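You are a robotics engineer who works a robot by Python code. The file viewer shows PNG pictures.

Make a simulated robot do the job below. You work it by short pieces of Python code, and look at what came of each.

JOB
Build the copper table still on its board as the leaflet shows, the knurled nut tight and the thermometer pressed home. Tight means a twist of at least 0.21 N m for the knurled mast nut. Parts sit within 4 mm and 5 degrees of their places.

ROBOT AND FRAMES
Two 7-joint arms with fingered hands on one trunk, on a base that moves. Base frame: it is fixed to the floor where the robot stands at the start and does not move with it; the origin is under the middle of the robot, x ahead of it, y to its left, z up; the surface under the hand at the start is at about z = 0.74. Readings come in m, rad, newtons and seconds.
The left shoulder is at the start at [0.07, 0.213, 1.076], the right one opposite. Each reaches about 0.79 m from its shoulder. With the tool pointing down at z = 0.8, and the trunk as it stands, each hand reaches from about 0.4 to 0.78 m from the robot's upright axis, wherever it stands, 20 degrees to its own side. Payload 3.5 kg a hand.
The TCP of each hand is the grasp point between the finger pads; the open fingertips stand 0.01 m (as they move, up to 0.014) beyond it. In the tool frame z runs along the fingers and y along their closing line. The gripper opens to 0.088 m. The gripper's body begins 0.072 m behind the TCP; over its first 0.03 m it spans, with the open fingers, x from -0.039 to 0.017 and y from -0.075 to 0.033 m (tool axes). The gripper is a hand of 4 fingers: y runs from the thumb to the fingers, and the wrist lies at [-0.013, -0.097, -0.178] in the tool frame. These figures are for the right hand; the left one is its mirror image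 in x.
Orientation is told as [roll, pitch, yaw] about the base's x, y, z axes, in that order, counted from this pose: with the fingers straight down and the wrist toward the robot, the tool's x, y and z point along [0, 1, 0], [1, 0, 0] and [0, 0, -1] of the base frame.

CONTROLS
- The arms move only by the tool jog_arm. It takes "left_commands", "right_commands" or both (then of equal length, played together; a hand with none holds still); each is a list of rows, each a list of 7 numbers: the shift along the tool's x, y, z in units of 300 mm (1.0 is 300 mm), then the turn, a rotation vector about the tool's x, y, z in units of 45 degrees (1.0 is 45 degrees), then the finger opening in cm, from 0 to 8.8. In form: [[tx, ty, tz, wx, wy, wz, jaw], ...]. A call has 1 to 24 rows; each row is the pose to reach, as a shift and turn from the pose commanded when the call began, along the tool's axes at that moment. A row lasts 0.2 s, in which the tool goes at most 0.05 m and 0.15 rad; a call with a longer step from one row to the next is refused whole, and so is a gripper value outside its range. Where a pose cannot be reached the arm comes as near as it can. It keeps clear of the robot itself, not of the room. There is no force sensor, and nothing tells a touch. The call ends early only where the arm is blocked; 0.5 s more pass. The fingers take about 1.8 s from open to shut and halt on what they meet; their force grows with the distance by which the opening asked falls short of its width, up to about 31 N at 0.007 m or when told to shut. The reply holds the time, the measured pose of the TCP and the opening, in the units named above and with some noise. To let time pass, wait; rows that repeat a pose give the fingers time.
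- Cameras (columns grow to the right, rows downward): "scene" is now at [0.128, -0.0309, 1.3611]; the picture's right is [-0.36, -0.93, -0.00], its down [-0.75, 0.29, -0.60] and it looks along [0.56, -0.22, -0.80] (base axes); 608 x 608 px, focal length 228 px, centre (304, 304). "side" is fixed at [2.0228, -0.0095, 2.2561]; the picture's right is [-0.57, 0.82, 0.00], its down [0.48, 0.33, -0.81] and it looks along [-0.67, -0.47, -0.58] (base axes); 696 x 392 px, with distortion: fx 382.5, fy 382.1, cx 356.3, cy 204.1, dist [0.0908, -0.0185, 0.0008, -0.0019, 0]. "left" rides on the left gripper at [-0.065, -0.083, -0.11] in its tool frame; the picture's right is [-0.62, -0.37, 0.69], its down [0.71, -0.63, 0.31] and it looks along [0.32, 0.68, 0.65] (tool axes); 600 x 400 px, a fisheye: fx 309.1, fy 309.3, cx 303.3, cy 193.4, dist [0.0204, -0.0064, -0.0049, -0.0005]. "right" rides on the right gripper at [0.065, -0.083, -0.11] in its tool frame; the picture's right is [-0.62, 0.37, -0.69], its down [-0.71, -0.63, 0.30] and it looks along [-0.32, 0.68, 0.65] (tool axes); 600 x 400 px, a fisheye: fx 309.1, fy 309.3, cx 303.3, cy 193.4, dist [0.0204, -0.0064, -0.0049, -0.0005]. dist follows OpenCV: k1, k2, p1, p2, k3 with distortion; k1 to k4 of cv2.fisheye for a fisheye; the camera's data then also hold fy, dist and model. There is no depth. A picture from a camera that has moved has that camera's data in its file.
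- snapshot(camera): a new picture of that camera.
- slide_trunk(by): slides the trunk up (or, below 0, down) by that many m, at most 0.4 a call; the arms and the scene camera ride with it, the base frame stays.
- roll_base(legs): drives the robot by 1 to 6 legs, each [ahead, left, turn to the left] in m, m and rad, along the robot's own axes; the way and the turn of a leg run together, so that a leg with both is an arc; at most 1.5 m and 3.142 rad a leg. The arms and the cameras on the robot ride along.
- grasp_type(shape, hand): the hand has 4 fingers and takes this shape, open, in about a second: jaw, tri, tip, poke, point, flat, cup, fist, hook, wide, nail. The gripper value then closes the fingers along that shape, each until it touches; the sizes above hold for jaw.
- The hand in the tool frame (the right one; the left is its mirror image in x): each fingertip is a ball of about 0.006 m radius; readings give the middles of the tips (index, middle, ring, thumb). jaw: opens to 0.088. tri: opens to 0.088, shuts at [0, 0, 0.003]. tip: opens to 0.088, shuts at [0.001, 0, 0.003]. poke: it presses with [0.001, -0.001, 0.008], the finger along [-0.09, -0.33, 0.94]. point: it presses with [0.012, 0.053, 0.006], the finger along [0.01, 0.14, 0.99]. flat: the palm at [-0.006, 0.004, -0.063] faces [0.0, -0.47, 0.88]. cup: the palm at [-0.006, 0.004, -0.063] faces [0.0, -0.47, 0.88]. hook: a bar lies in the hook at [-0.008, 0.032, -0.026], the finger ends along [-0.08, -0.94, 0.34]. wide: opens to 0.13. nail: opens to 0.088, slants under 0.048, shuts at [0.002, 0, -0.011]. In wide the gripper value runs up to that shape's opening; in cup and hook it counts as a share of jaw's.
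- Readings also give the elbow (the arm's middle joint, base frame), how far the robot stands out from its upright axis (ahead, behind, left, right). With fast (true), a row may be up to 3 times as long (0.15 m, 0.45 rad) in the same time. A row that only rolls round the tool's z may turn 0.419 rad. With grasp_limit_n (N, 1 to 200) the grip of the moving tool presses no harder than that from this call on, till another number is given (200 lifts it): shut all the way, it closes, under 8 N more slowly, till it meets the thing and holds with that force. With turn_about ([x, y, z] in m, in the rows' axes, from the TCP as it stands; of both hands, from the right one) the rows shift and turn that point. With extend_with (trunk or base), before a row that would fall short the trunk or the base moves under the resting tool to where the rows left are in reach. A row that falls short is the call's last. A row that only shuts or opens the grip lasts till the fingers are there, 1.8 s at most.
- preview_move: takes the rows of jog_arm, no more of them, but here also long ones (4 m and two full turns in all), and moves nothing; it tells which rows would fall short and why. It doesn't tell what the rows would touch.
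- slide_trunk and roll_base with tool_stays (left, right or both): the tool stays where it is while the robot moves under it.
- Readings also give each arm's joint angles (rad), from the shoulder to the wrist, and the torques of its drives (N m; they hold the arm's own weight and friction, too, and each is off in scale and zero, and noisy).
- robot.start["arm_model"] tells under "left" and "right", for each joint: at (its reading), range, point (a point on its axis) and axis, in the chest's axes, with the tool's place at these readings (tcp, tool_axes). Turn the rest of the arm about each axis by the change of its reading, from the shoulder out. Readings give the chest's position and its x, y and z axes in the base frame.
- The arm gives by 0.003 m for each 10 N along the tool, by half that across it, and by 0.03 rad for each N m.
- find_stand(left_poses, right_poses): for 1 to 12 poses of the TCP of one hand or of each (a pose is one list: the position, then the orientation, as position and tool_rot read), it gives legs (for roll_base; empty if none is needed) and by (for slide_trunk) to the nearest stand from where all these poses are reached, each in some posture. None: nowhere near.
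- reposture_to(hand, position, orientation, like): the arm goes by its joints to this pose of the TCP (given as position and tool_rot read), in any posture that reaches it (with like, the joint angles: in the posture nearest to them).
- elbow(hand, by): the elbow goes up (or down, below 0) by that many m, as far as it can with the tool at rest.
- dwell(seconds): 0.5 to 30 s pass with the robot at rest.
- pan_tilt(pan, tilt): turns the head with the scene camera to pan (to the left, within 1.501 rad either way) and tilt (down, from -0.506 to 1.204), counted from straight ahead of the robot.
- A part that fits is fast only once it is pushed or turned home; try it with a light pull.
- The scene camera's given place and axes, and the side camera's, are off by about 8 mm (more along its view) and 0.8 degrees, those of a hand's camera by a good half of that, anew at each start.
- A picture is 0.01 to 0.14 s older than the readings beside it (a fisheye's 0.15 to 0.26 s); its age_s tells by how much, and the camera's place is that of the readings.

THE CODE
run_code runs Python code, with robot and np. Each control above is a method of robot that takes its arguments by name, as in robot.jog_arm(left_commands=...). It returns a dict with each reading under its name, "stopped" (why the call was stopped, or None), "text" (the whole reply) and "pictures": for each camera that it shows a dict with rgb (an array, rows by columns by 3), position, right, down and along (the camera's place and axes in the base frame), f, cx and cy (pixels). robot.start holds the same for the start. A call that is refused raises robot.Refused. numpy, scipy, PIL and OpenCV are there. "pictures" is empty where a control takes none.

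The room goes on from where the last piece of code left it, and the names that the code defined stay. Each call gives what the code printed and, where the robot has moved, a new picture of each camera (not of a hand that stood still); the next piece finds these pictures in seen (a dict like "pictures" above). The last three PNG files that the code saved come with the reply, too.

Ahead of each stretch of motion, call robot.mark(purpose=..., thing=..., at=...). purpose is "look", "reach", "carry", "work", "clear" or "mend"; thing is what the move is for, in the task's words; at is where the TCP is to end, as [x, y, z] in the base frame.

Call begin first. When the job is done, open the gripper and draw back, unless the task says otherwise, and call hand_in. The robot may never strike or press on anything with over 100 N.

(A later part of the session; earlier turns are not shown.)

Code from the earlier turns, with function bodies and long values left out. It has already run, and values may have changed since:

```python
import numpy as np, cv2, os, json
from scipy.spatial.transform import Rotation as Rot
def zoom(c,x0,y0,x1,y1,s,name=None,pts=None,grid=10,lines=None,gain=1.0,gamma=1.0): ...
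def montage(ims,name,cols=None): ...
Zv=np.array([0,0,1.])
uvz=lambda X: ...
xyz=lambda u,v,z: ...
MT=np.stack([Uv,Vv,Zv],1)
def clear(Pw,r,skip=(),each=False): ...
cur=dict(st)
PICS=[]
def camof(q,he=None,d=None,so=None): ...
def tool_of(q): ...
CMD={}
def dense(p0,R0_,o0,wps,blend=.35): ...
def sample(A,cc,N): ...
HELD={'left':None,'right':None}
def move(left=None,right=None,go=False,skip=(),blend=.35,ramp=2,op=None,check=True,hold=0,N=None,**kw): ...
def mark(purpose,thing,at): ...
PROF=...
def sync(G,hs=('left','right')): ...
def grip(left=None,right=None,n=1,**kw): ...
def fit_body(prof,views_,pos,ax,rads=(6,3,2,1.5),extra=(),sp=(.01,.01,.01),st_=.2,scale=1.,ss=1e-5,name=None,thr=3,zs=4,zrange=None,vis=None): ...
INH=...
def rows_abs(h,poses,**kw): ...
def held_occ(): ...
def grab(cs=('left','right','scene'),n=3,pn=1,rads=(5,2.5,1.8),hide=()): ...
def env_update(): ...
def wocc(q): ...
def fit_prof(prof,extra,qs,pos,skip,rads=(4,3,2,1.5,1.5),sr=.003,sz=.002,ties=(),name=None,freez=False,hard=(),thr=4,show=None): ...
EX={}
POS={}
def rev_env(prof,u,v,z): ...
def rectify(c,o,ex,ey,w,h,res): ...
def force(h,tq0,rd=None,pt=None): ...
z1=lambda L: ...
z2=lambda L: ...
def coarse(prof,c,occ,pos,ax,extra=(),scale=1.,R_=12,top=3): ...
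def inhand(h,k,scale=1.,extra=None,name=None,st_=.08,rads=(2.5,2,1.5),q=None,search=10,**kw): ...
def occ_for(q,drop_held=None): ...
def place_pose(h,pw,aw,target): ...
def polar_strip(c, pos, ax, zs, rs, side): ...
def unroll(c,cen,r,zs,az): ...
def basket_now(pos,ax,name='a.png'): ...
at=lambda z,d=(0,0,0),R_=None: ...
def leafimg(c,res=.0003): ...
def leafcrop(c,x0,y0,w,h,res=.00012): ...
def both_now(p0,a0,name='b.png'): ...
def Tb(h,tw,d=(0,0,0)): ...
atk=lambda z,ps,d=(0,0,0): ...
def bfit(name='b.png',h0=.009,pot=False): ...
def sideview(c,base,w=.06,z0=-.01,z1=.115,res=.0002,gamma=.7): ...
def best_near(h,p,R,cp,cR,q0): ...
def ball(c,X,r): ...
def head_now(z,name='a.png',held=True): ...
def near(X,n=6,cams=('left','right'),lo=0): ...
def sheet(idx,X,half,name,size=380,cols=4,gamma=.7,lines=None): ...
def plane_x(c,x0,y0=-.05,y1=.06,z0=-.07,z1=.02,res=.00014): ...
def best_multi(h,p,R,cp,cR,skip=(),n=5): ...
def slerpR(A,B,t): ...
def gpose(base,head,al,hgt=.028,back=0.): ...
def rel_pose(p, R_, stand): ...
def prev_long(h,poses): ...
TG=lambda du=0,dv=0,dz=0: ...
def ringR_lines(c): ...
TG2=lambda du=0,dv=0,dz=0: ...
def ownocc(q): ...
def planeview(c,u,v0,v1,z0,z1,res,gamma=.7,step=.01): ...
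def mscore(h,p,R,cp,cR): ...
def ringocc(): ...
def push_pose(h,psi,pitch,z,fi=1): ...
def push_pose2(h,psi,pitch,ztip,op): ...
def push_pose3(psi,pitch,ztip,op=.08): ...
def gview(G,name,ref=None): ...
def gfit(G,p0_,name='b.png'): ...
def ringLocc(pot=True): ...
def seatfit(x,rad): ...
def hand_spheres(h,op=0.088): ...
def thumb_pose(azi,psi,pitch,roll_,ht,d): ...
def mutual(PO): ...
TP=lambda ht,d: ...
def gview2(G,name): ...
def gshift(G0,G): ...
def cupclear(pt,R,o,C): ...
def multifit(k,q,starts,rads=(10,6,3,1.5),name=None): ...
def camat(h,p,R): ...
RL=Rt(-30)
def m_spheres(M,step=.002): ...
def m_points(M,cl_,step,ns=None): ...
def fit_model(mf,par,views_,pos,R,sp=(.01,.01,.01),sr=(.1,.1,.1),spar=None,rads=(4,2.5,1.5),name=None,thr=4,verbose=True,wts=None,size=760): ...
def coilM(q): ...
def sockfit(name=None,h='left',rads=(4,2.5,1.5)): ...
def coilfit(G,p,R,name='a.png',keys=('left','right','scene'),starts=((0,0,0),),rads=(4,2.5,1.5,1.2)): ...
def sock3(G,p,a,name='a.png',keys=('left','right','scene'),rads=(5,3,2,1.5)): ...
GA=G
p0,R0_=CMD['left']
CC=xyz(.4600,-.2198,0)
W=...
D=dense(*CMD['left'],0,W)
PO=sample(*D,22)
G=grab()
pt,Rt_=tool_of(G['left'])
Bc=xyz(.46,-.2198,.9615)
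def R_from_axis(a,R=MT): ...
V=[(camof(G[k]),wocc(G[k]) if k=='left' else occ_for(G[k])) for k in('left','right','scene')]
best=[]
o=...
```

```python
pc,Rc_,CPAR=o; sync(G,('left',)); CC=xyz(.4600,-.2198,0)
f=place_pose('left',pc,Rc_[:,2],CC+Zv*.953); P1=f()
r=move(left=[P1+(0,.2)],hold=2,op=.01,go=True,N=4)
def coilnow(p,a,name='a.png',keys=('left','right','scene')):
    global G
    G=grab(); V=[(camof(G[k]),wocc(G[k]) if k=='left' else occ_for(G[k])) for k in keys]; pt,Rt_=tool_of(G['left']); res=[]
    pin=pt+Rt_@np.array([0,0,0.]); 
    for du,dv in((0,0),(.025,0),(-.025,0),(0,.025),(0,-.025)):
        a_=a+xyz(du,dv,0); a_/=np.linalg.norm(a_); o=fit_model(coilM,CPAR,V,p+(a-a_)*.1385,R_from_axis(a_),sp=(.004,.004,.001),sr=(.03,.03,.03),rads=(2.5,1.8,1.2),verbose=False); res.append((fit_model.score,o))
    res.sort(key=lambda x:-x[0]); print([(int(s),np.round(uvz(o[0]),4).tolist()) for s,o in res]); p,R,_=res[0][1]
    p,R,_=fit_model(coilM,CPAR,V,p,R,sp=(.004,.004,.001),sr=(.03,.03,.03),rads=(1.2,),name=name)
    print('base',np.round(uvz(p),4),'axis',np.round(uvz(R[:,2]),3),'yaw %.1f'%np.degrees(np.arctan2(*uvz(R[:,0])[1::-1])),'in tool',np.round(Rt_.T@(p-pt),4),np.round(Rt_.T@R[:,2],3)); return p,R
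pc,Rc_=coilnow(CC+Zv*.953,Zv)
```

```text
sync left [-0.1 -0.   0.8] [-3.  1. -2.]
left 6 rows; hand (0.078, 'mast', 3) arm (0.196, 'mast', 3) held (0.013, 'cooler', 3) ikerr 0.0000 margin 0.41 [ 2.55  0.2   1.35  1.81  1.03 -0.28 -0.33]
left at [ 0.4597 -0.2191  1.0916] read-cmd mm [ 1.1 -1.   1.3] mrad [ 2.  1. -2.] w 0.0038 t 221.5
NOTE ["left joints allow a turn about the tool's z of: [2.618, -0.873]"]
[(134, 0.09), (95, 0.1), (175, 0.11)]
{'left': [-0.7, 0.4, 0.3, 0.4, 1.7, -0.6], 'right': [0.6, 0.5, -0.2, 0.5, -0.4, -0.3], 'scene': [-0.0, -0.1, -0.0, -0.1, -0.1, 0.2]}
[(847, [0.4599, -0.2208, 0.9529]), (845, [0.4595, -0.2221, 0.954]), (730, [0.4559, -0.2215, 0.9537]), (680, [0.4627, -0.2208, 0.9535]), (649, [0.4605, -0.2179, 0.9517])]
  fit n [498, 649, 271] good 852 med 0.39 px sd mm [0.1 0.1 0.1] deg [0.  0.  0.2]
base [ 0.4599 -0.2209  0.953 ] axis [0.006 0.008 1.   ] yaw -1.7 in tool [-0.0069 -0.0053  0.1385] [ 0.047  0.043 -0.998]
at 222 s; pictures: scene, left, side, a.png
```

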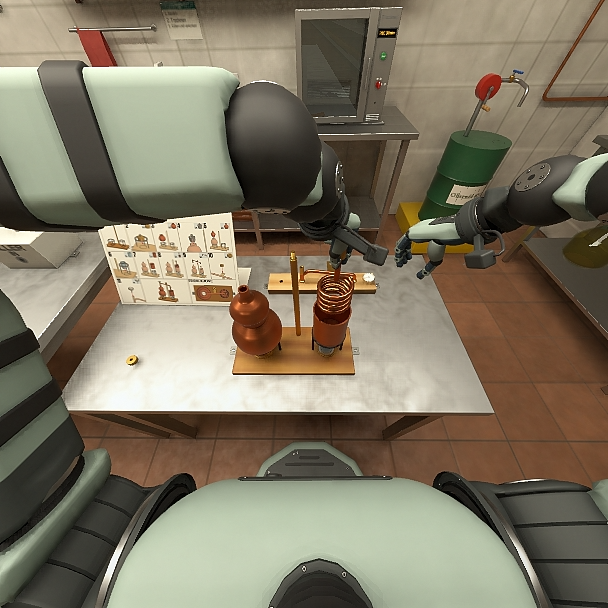

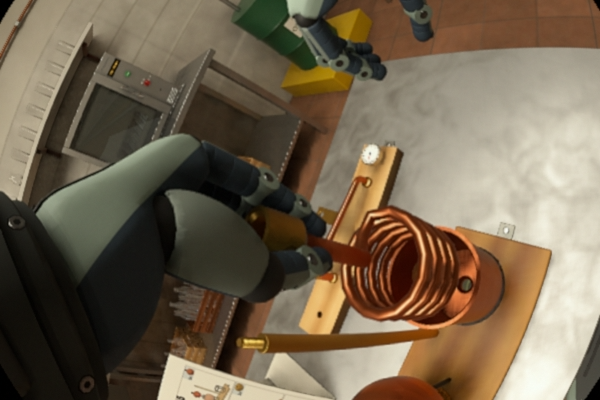

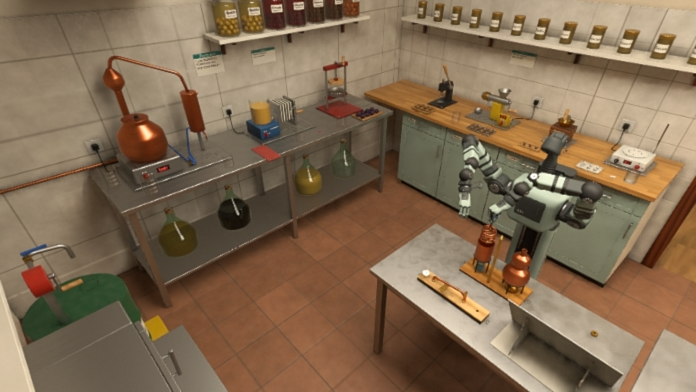

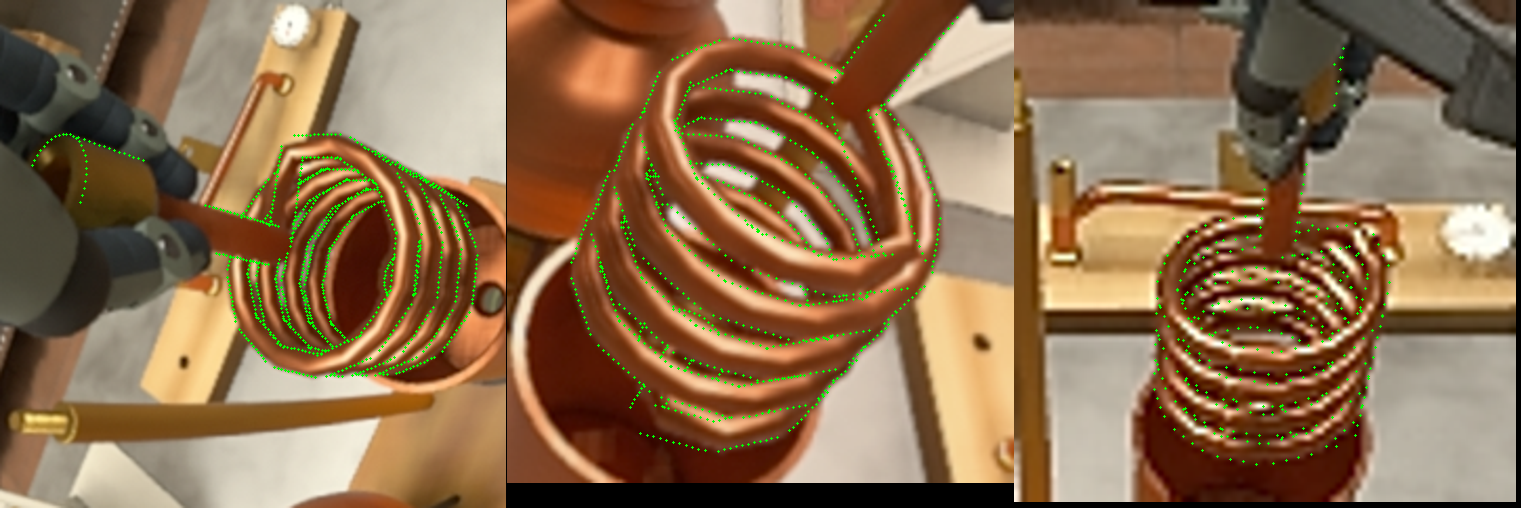

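```python
sync(G,('left',)); f=place_pose('left',pc+xyz(0,-.0003,0),Rc_[:,2],CC+Zv*.853)
r=move(left=[f(.088)+(0,.25),f(.06)+(0,.3),f(.031)+(0,.3)],hold=2,op=.01,go=True,skip=('cooler',))
pc,Rc_=coilnow(CC+Zv*.884,Zv)
V=[(camof(G[k]),occ_for(G[k])) for k in('right','scene')]
pw_,aw_,s=fit_body(PROF['cooler'],V,POS['cooler'],Zv,extra=EX['cooler'],rads=(2,1.5),st_=.05); print('cooler',np.round(uvz(pw_),4),np.round(uvz(aw_),3))
```

```text
sync left [ 0.6 -0.1  0.2] [-0.  0.  0.]
left 10 rows; hand (0.061, 'mast', 7) arm (0.145, 'mast', 8) held (0.021, 'ringR', 7) ikerr 0.0000 margin 0.41 [ 2.45  0.19  1.3   1.95  0.98 -0.08 -0.24]
left at [ 0.4596 -0.2188  1.0228] read-cmd mm [-0.  -0.  -1.3] mrad [ 4. -3. -1.] w 0.0039 t 223.6
NOTE ["left joints allow a turn about the tool's z of: [2.618, -0.873]"]
[(142, 0.11), (115, 0.11), (124, 0.12)]
{'left': [0.1, -0.2, 0.4, 0.1, 0.6, -0.1], 'right': [0.4, 0.5, 0.0, 0.0, -0.2, -0.4], 'scene': [0.1, -0.1, -0.1, -0.1, -0.2, 0.2]}
[(589, [0.4569, -0.2198, 0.8838]), (544, [0.4585, -0.221, 0.8842]), (517, [0.4591, -0.224, 0.8844]), (506, [0.4643, -0.2192, 0.8838]), (442, [0.4589, -0.2148, 0.8852])]
  fit n [454, 423, 192] good 600 med 0.45 px sd mm [0.1 0.1 0.1] deg [0.  0.  0.3]
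base [ 0.457  -0.2198  0.8837] axis [0.021 0.003 1.   ] yaw -0.3 in tool [-0.0097 -0.0078  0.1372] [ 0.065  0.06  -0.996]
  fit n [240, 105] med 0.27 px sd mm [0.2 0.2 0.2] deg [0.1 0.1] scale 1.000
cooler [ 0.4591 -0.2205  0.8442] [0.004 0.006 1.   ]
at 224 s; pictures: scene, left, side, a.png
```

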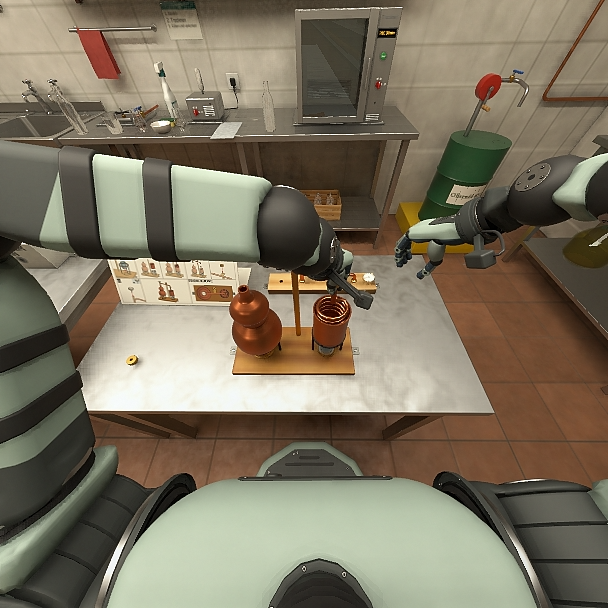

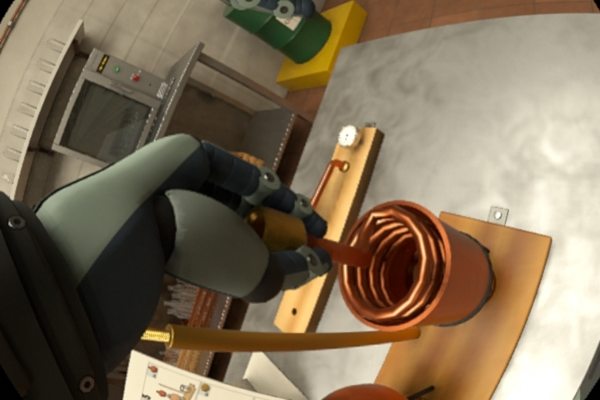

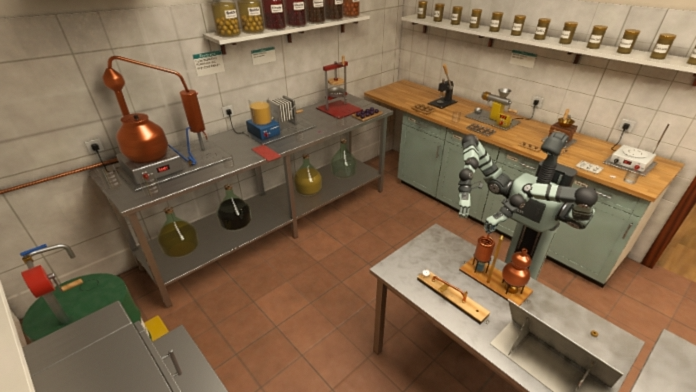

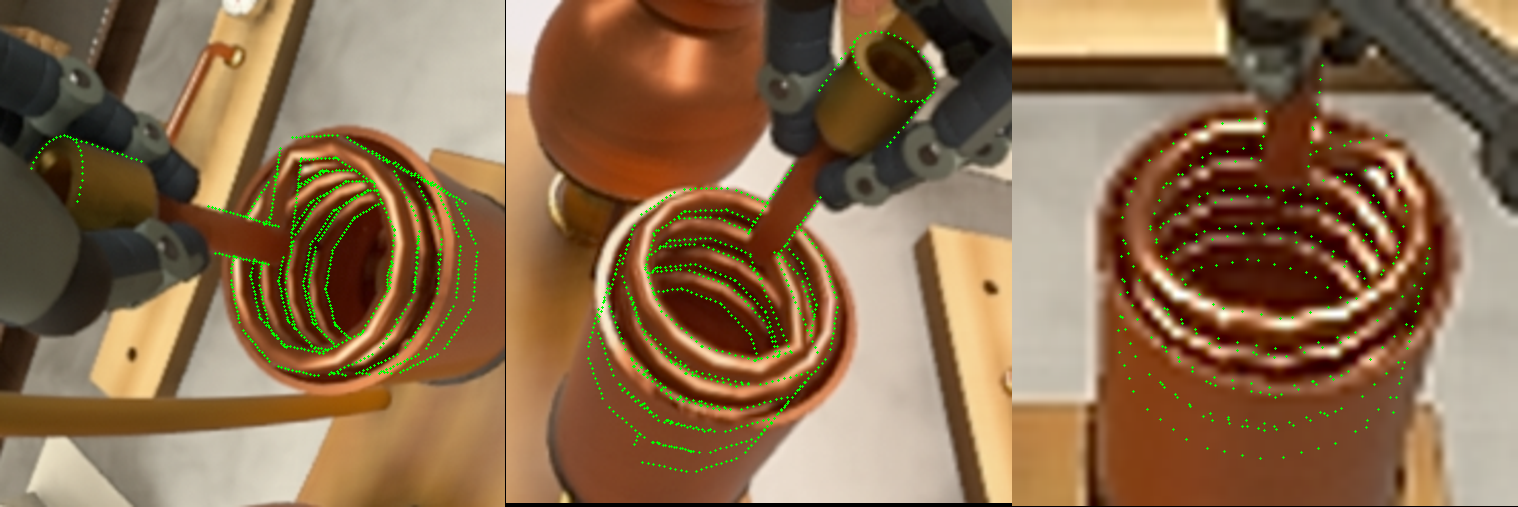

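```python
qprev=PICS[-6]; print(qprev['cam'])
montage([zoom(c,300,190,450,335,5,grid=10,gamma=.7) for c in(camof(qprev),camof(G['left']))],'b.png',2)
pt,Rt_=tool_of(G['left']); pin=np.array([-0.0069,-0.0053,0.1385]); ain=np.array([.047,.043,-.998]); print(np.round(uvz(pt+Rt_@pin),4),np.round(uvz(Rt_@ain),3))
def cool_occ():
    S=[]
    for z in np.arange(.85,.9495,.003):
        for a in np.linspace(0,2*np.pi,90,endpoint=False): S.append(np.r_[POS['cooler'][:2]+.0415*np.array([np.cos(a),np.sin(a)]),z,.0022])
    return np.array(S)
CO_OCC=cool_occ()
def coilnow(p,a,name='a.png',keys=('left','right','scene'),new=True):
    global G
    if new: G=grab()
    V=[(camof(G[k]),np.r_[wocc(G[k]) if k=='left' else occ_for(G[k]),CO_OCC]) for k in keys]; pt,Rt_=tool_of(G['left']); res=[]
    for du,dv in((0,0),(.02,0),(-.02,0),(0,.02),(0,-.02)):
        a_=a+xyz(du,dv,0); a_/=np.linalg.norm(a_); o=fit_model(coilM,CPAR,V,p+(a-a_)*.1385,R_from_axis(a_),sp=(.004,.004,.002),sr=(.03,.03,.03),rads=(2.5,1.8,1.2),verbose=False); res.append((fit_model.score,o))
    res.sort(key=lambda x:-x[0]); print([(int(s),np.round(uvz(o[0]),4).tolist()) for s,o in res]); p,R,_=res[0][1]
    p,R,_=fit_model(coilM,CPAR,V,p,R,sp=(.004,.004,.001),sr=(.03,.03,.03),rads=(1.2,),name=name)
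    print('base',np.round(uvz(p),4),'axis',np.round(uvz(R[:,2]),3),'yaw %.1f'%np.degrees(np.arctan2(*uvz(R[:,0])[1::-1])),'in tool',np.round(Rt_.T@(p-pt),4),np.round(Rt_.T@R[:,2],3)); return p,R
pc,Rc_=coilnow(pt+Rt_@pin,Rt_@ain,new=False)
```

```text
left
[ 0.4607 -0.2186  0.8827] [-0.003 -0.004  1.   ]
[(550, [0.4578, -0.2195, 0.883]), (516, [0.4571, -0.2195, 0.8834]), (495, [0.4589, -0.2217, 0.8833]), (457, [0.4644, -0.2188, 0.8835]), (403, [0.4605, -0.2142, 0.8829])]
  fit n [413, 370, 162] good 546 med 0.41 px sd mm [0.1 0.1 0.1] deg [0.  0.1 0.3]
base [ 0.4577 -0.2195  0.8831] axis [0.017 0.002 1.   ] yaw -0.2 in tool [-0.0092 -0.0074  0.1379] [ 0.063  0.057 -0.996]
at 224 s; pictures: b.png, a.png
```

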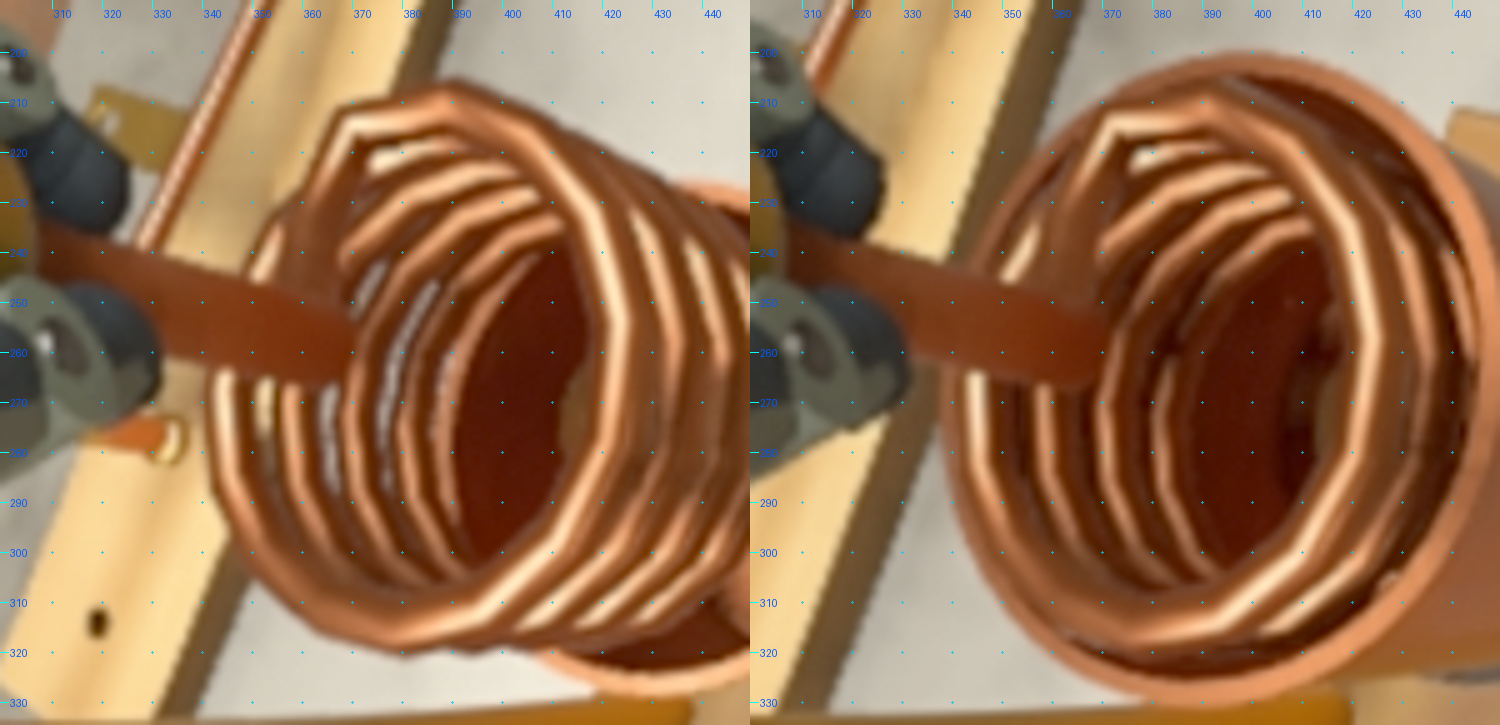

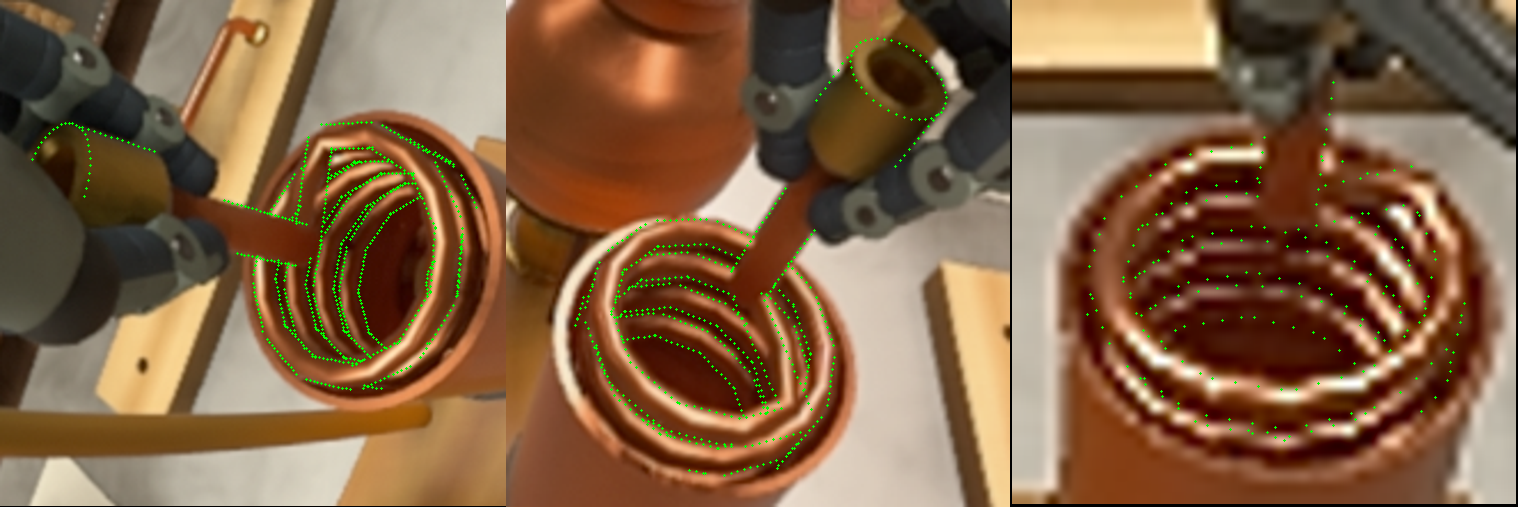

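```python
sync(G,('left',)); p0,R0_=CMD['left']; tq0=np.array(cur['left_joint torques']); GA=G
d=xyz(.0008,-.0007,0)
r=move(left=[(p0+d-Zv*.008,R0_,0,.12),(p0+d-Zv*.0295,R0_,0,.12)],hold=2,op=.01,go=True,skip=('cooler',)); print(force('left',tq0))
pc,Rc_=coilnow(CC+Zv*.8535,Zv); print('top',np.round(uvz(pc+Rc_[:,2]*.1688),4))
montage([zoom(c,230,170,470,340,3.1,grid=20,gamma=.7) for c in(camof(GA['left']),camof(G['left']))],'b.png',2)
```

```text
sync left [ 0.4  0.3 -1.4] [ 4. -2. -1.]
left 10 rows; hand (0.054, 'mast', 7) arm (0.125, 'mast', 7) held (0.011, 'ringR', 7) ikerr 0.0000 margin 0.50 [ 2.4   0.17  1.26  1.99  0.95  0.01 -0.21]
left at [ 0.4608 -0.2192  0.9919] read-cmd mm [-0.3 -0.9  2.4] mrad [ 0. -1. -0.] w 0.0039 t 225.7
NOTE ["left joints allow a turn about the tool's z of: [2.618, -0.873]"]
[-0.7  0.9  1.1]
[(139, 0.12), (108, 0.13), (113, 0.11)]
{'left': [0.0, -0.8, -0.5, 0.3, 0.8, 0.4], 'right': [0.6, 0.5, 0.0, 0.1, -0.3, -0.1], 'scene': [-0.0, -0.1, -0.1, -0.0, -0.2, 0.2]}
[(423, [0.4599, -0.2201, 0.8524]), (404, [0.4584, -0.2223, 0.8551]), (362, [0.4555, -0.221, 0.8552]), (321, [0.4647, -0.2213, 0.8532]), (302, [0.4583, -0.2159, 0.8551])]
  fit n [341, 241, 94] good 432 med 0.38 px sd mm [0.1 0.1 0.1] deg [0.  0.1 0.3]
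base [ 0.4599 -0.2201  0.8524] axis [0.004 0.001 1.   ] yaw -2.1 in tool [-0.0082 -0.0056  0.1406] [ 0.055  0.045 -0.997]
top [ 0.4606 -0.2199  1.0212]
at 226 s; pictures: scene, left, side, a.png, b.png
```

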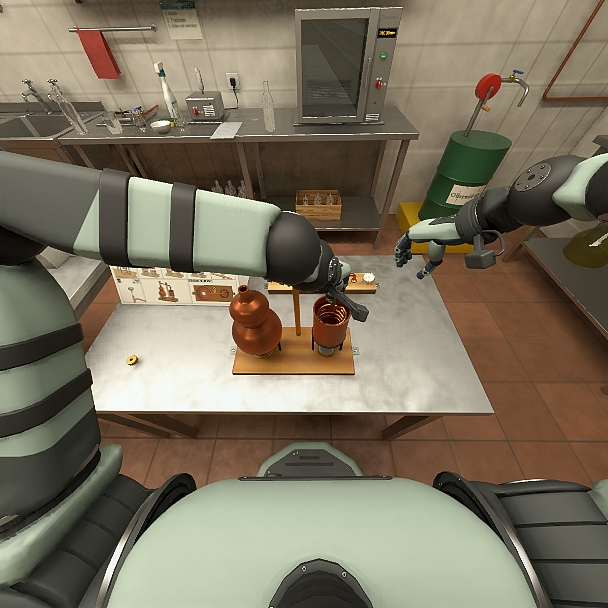

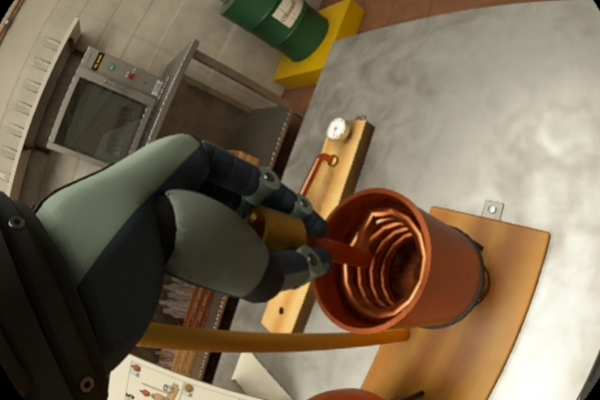

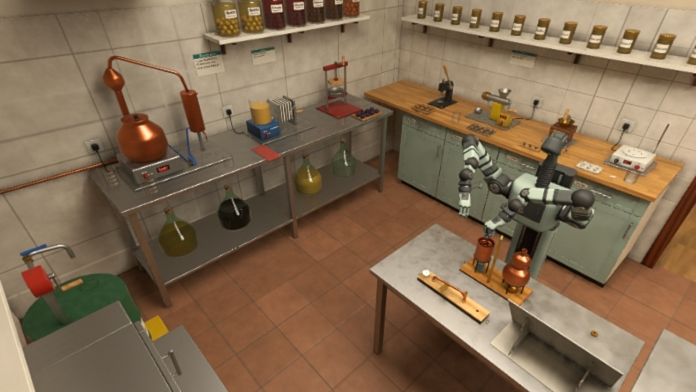

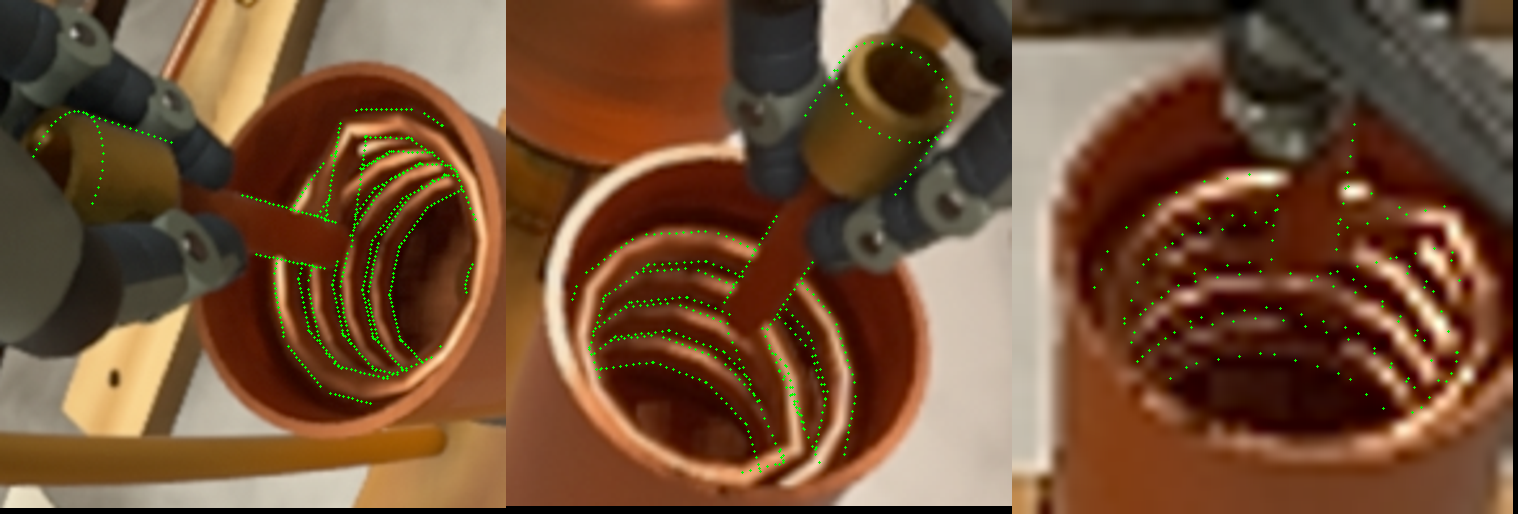

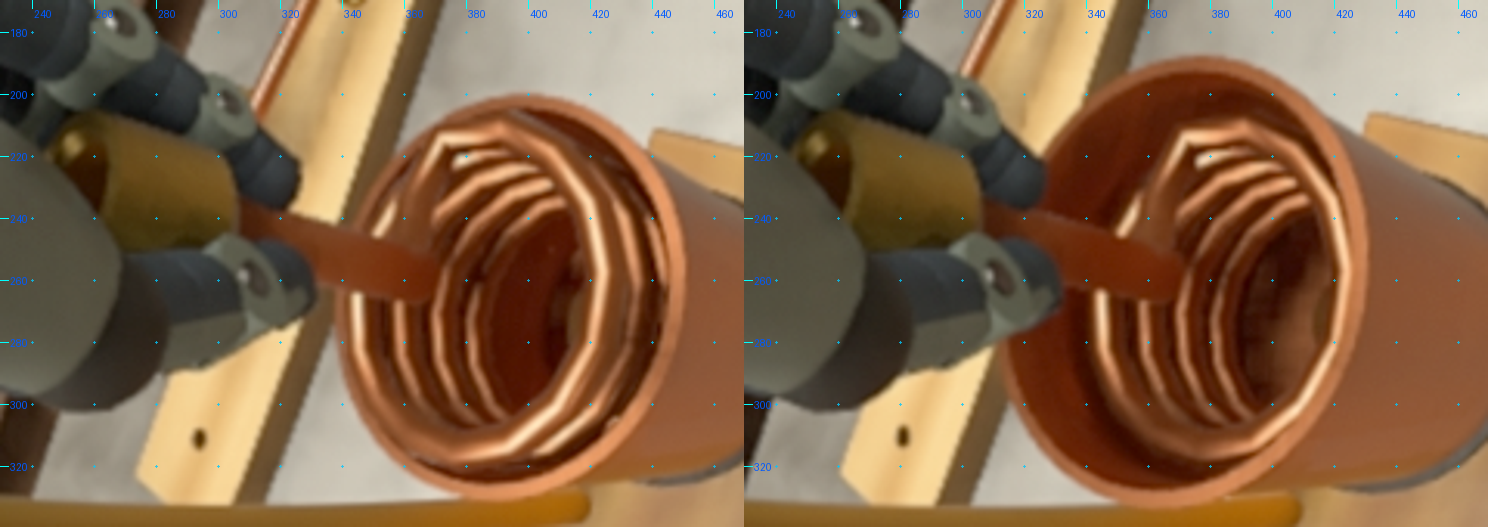

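```python
ps,as_=sock3(G,xyz(.46,-.22,.8545),Zv,keys=('left','right'),name=None); sync(G,('left',)); p0,R0_=CMD['left']; tq1=np.array(cur['left_joint torques'])
r=rows_abs('left',[(p0-Zv*.0018,R0_,0),(p0-Zv*.0035,R0_,0),(p0-Zv*.0035,R0_,0),(p0-Zv*.0035,R0_,0)]); print(force('left',tq1),force('left',tq0))
GA=G; G=grab(); ps,as_=sock3(G,ps-Zv*.002,as_,keys=('left','right'))
montage([zoom(c,230,170,470,340,3.1,grid=20,gamma=.7) for c in(camof(GA['left']),camof(G['left']))],'b.png',2)
```

```text
fit n [97, 107] med 0.35 px sd mm [0.5 0.2 0.1] deg [0.1 0.2] scale 1.000
base [ 0.4571 -0.221   0.8557] axis [0.024 0.007 1.   ] top [ 0.4611 -0.2198  1.0244] top in tool [ 0.0017  0.0026 -0.0309] [ 0.07   0.059 -0.996]
sync left [-0.8  0.1  1.5] [0. 1. 1.]
left at [ 0.46   -0.2192  0.9899] read-cmd [-0.7  0.2  1.2] [ 0. -2. -1.] w 0.0031 tq [10.49, 1.7, 3.74, -5.01, -0.06, 0.34, 0.11] t 226.6
[ 0.4 -0.4  0.7] [-0.3  0.4  1.8]
[(134, 0.12), (110, 0.12), (110, 0.12)]
{'left': [-0.4, -0.5, 0.6, -0.1, 0.8, -0.0], 'right': [0.6, 0.6, 0.1, 0.0, -0.4, -0.1], 'scene': [-0.0, -0.1, -0.2, -0.1, -0.2, 0.2]}
  fit n [99, 110] med 0.32 px sd mm [0.4 0.2 0.1] deg [0.1 0.1] scale 1.000
base [ 0.4565 -0.2213  0.8522] axis [0.024 0.008 1.   ] top [ 0.4607 -0.2199  1.021 ] top in tool [ 0.0015  0.0026 -0.0309] [ 0.071  0.06  -0.996]
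at 227 s; pictures: scene, side, a.png, b.png
```

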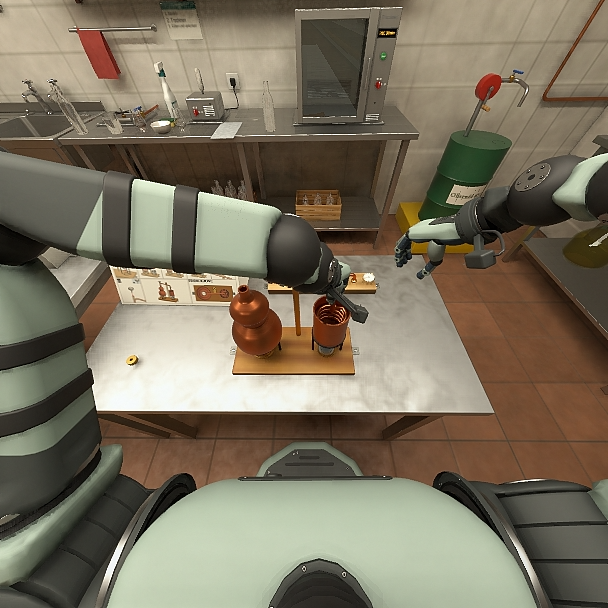

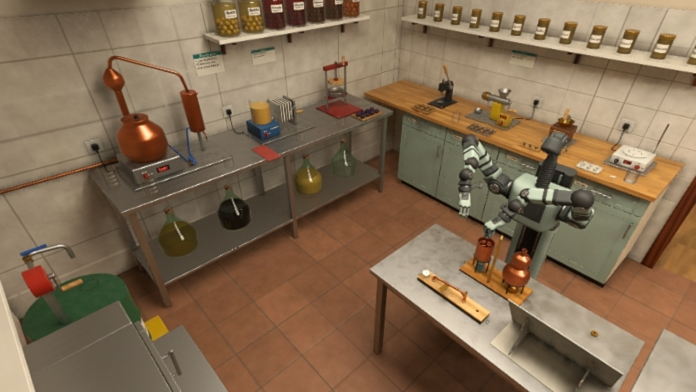

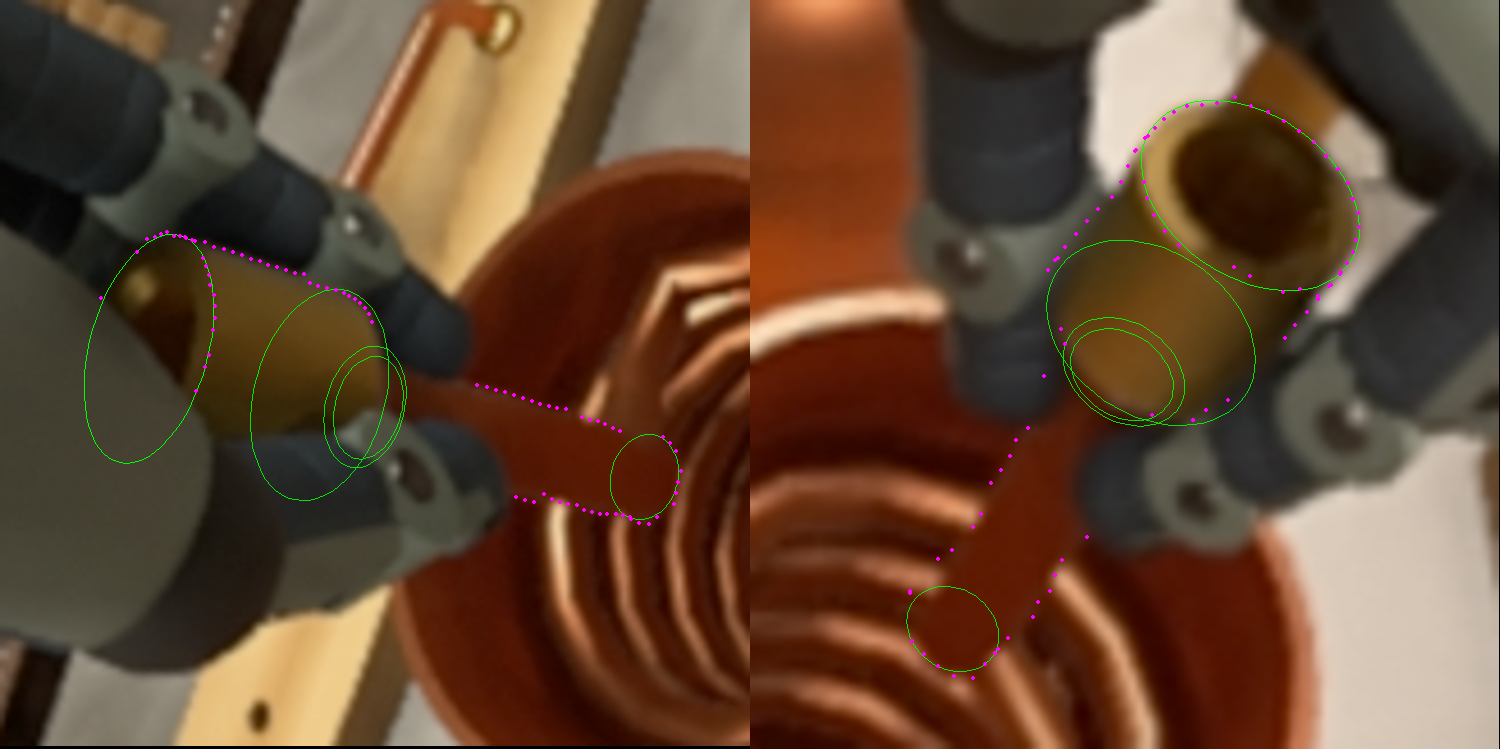

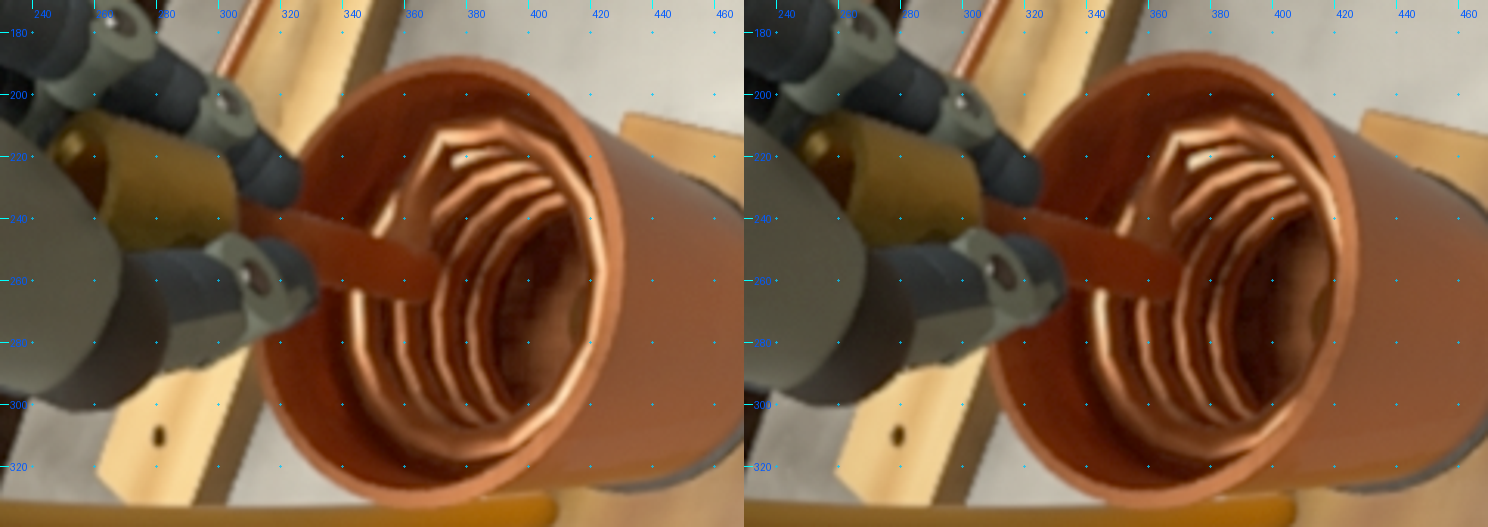

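```python
mark('clear','coil',xyz(.42,.09,1.07))
r=grip(left=.034); HELD['left']=None
G=grab(); ps,as_=sock3(G,ps,as_,keys=('left','right'))
XP=xyz(.72,-.24,.8); print(near(XP,16))
i0=near(XP,3)[0][1]
montage([planeview(camof(PICS[i]),.7203,-.12,-.35,.755,.845,.00016) for i in(89,40)],'b.png',1)
```

```text
left w 0.0344 [[-0.0075, 0.0235, 0.0034], [0.0086, 0.0233, 0.0026], [0.0219, -0.0057, -0.0474], [0.0001, -0.0236, 0.0021]] [-1.3 -0.9 -0.2] t 228.2
[]
[(130, 0.11), (103, 0.11), (113, 0.12)]
{'left': [-0.8, 0.7, 1.0, -0.6, 0.0, 0.1], 'right': [0.6, 0.6, -0.0, 0.3, -0.4, -0.3], 'scene': [0.0, -0.1, -0.2, 0.0, -0.2, 0.2]}
  fit n [129, 122] med 0.42 px sd mm [0.5 0.2 0.1] deg [0.1 0.2] scale 1.000
base [ 0.4572 -0.2216  0.8525] axis [0.019 0.007 1.   ] top [ 0.4604 -0.2204  1.0213] top in tool [ 0.0008  0.0023 -0.0319] [ 0.067  0.056 -0.996]
[(np.float64(0.244), 113), (np.float64(0.247), 92), (np.float64(0.28), 89), (np.float64(0.284), 153), (np.float64(0.295), 156), (np.float64(0.31), 144), (np.float64(0.31), 147), (np.float64(0.317), 150), (np.float64(0.334), 141), (np.float64(0.366), 25), (np.float64(0.367), 19), (np.float64(0.37), 38), (np.float64(0.374), 101), (np.float64(0.375), 100), (np.float64(0.404), 97), (np.float64(0.424), 129)]
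at 228 s; pictures: scene, left, side, a.png, b.png
```

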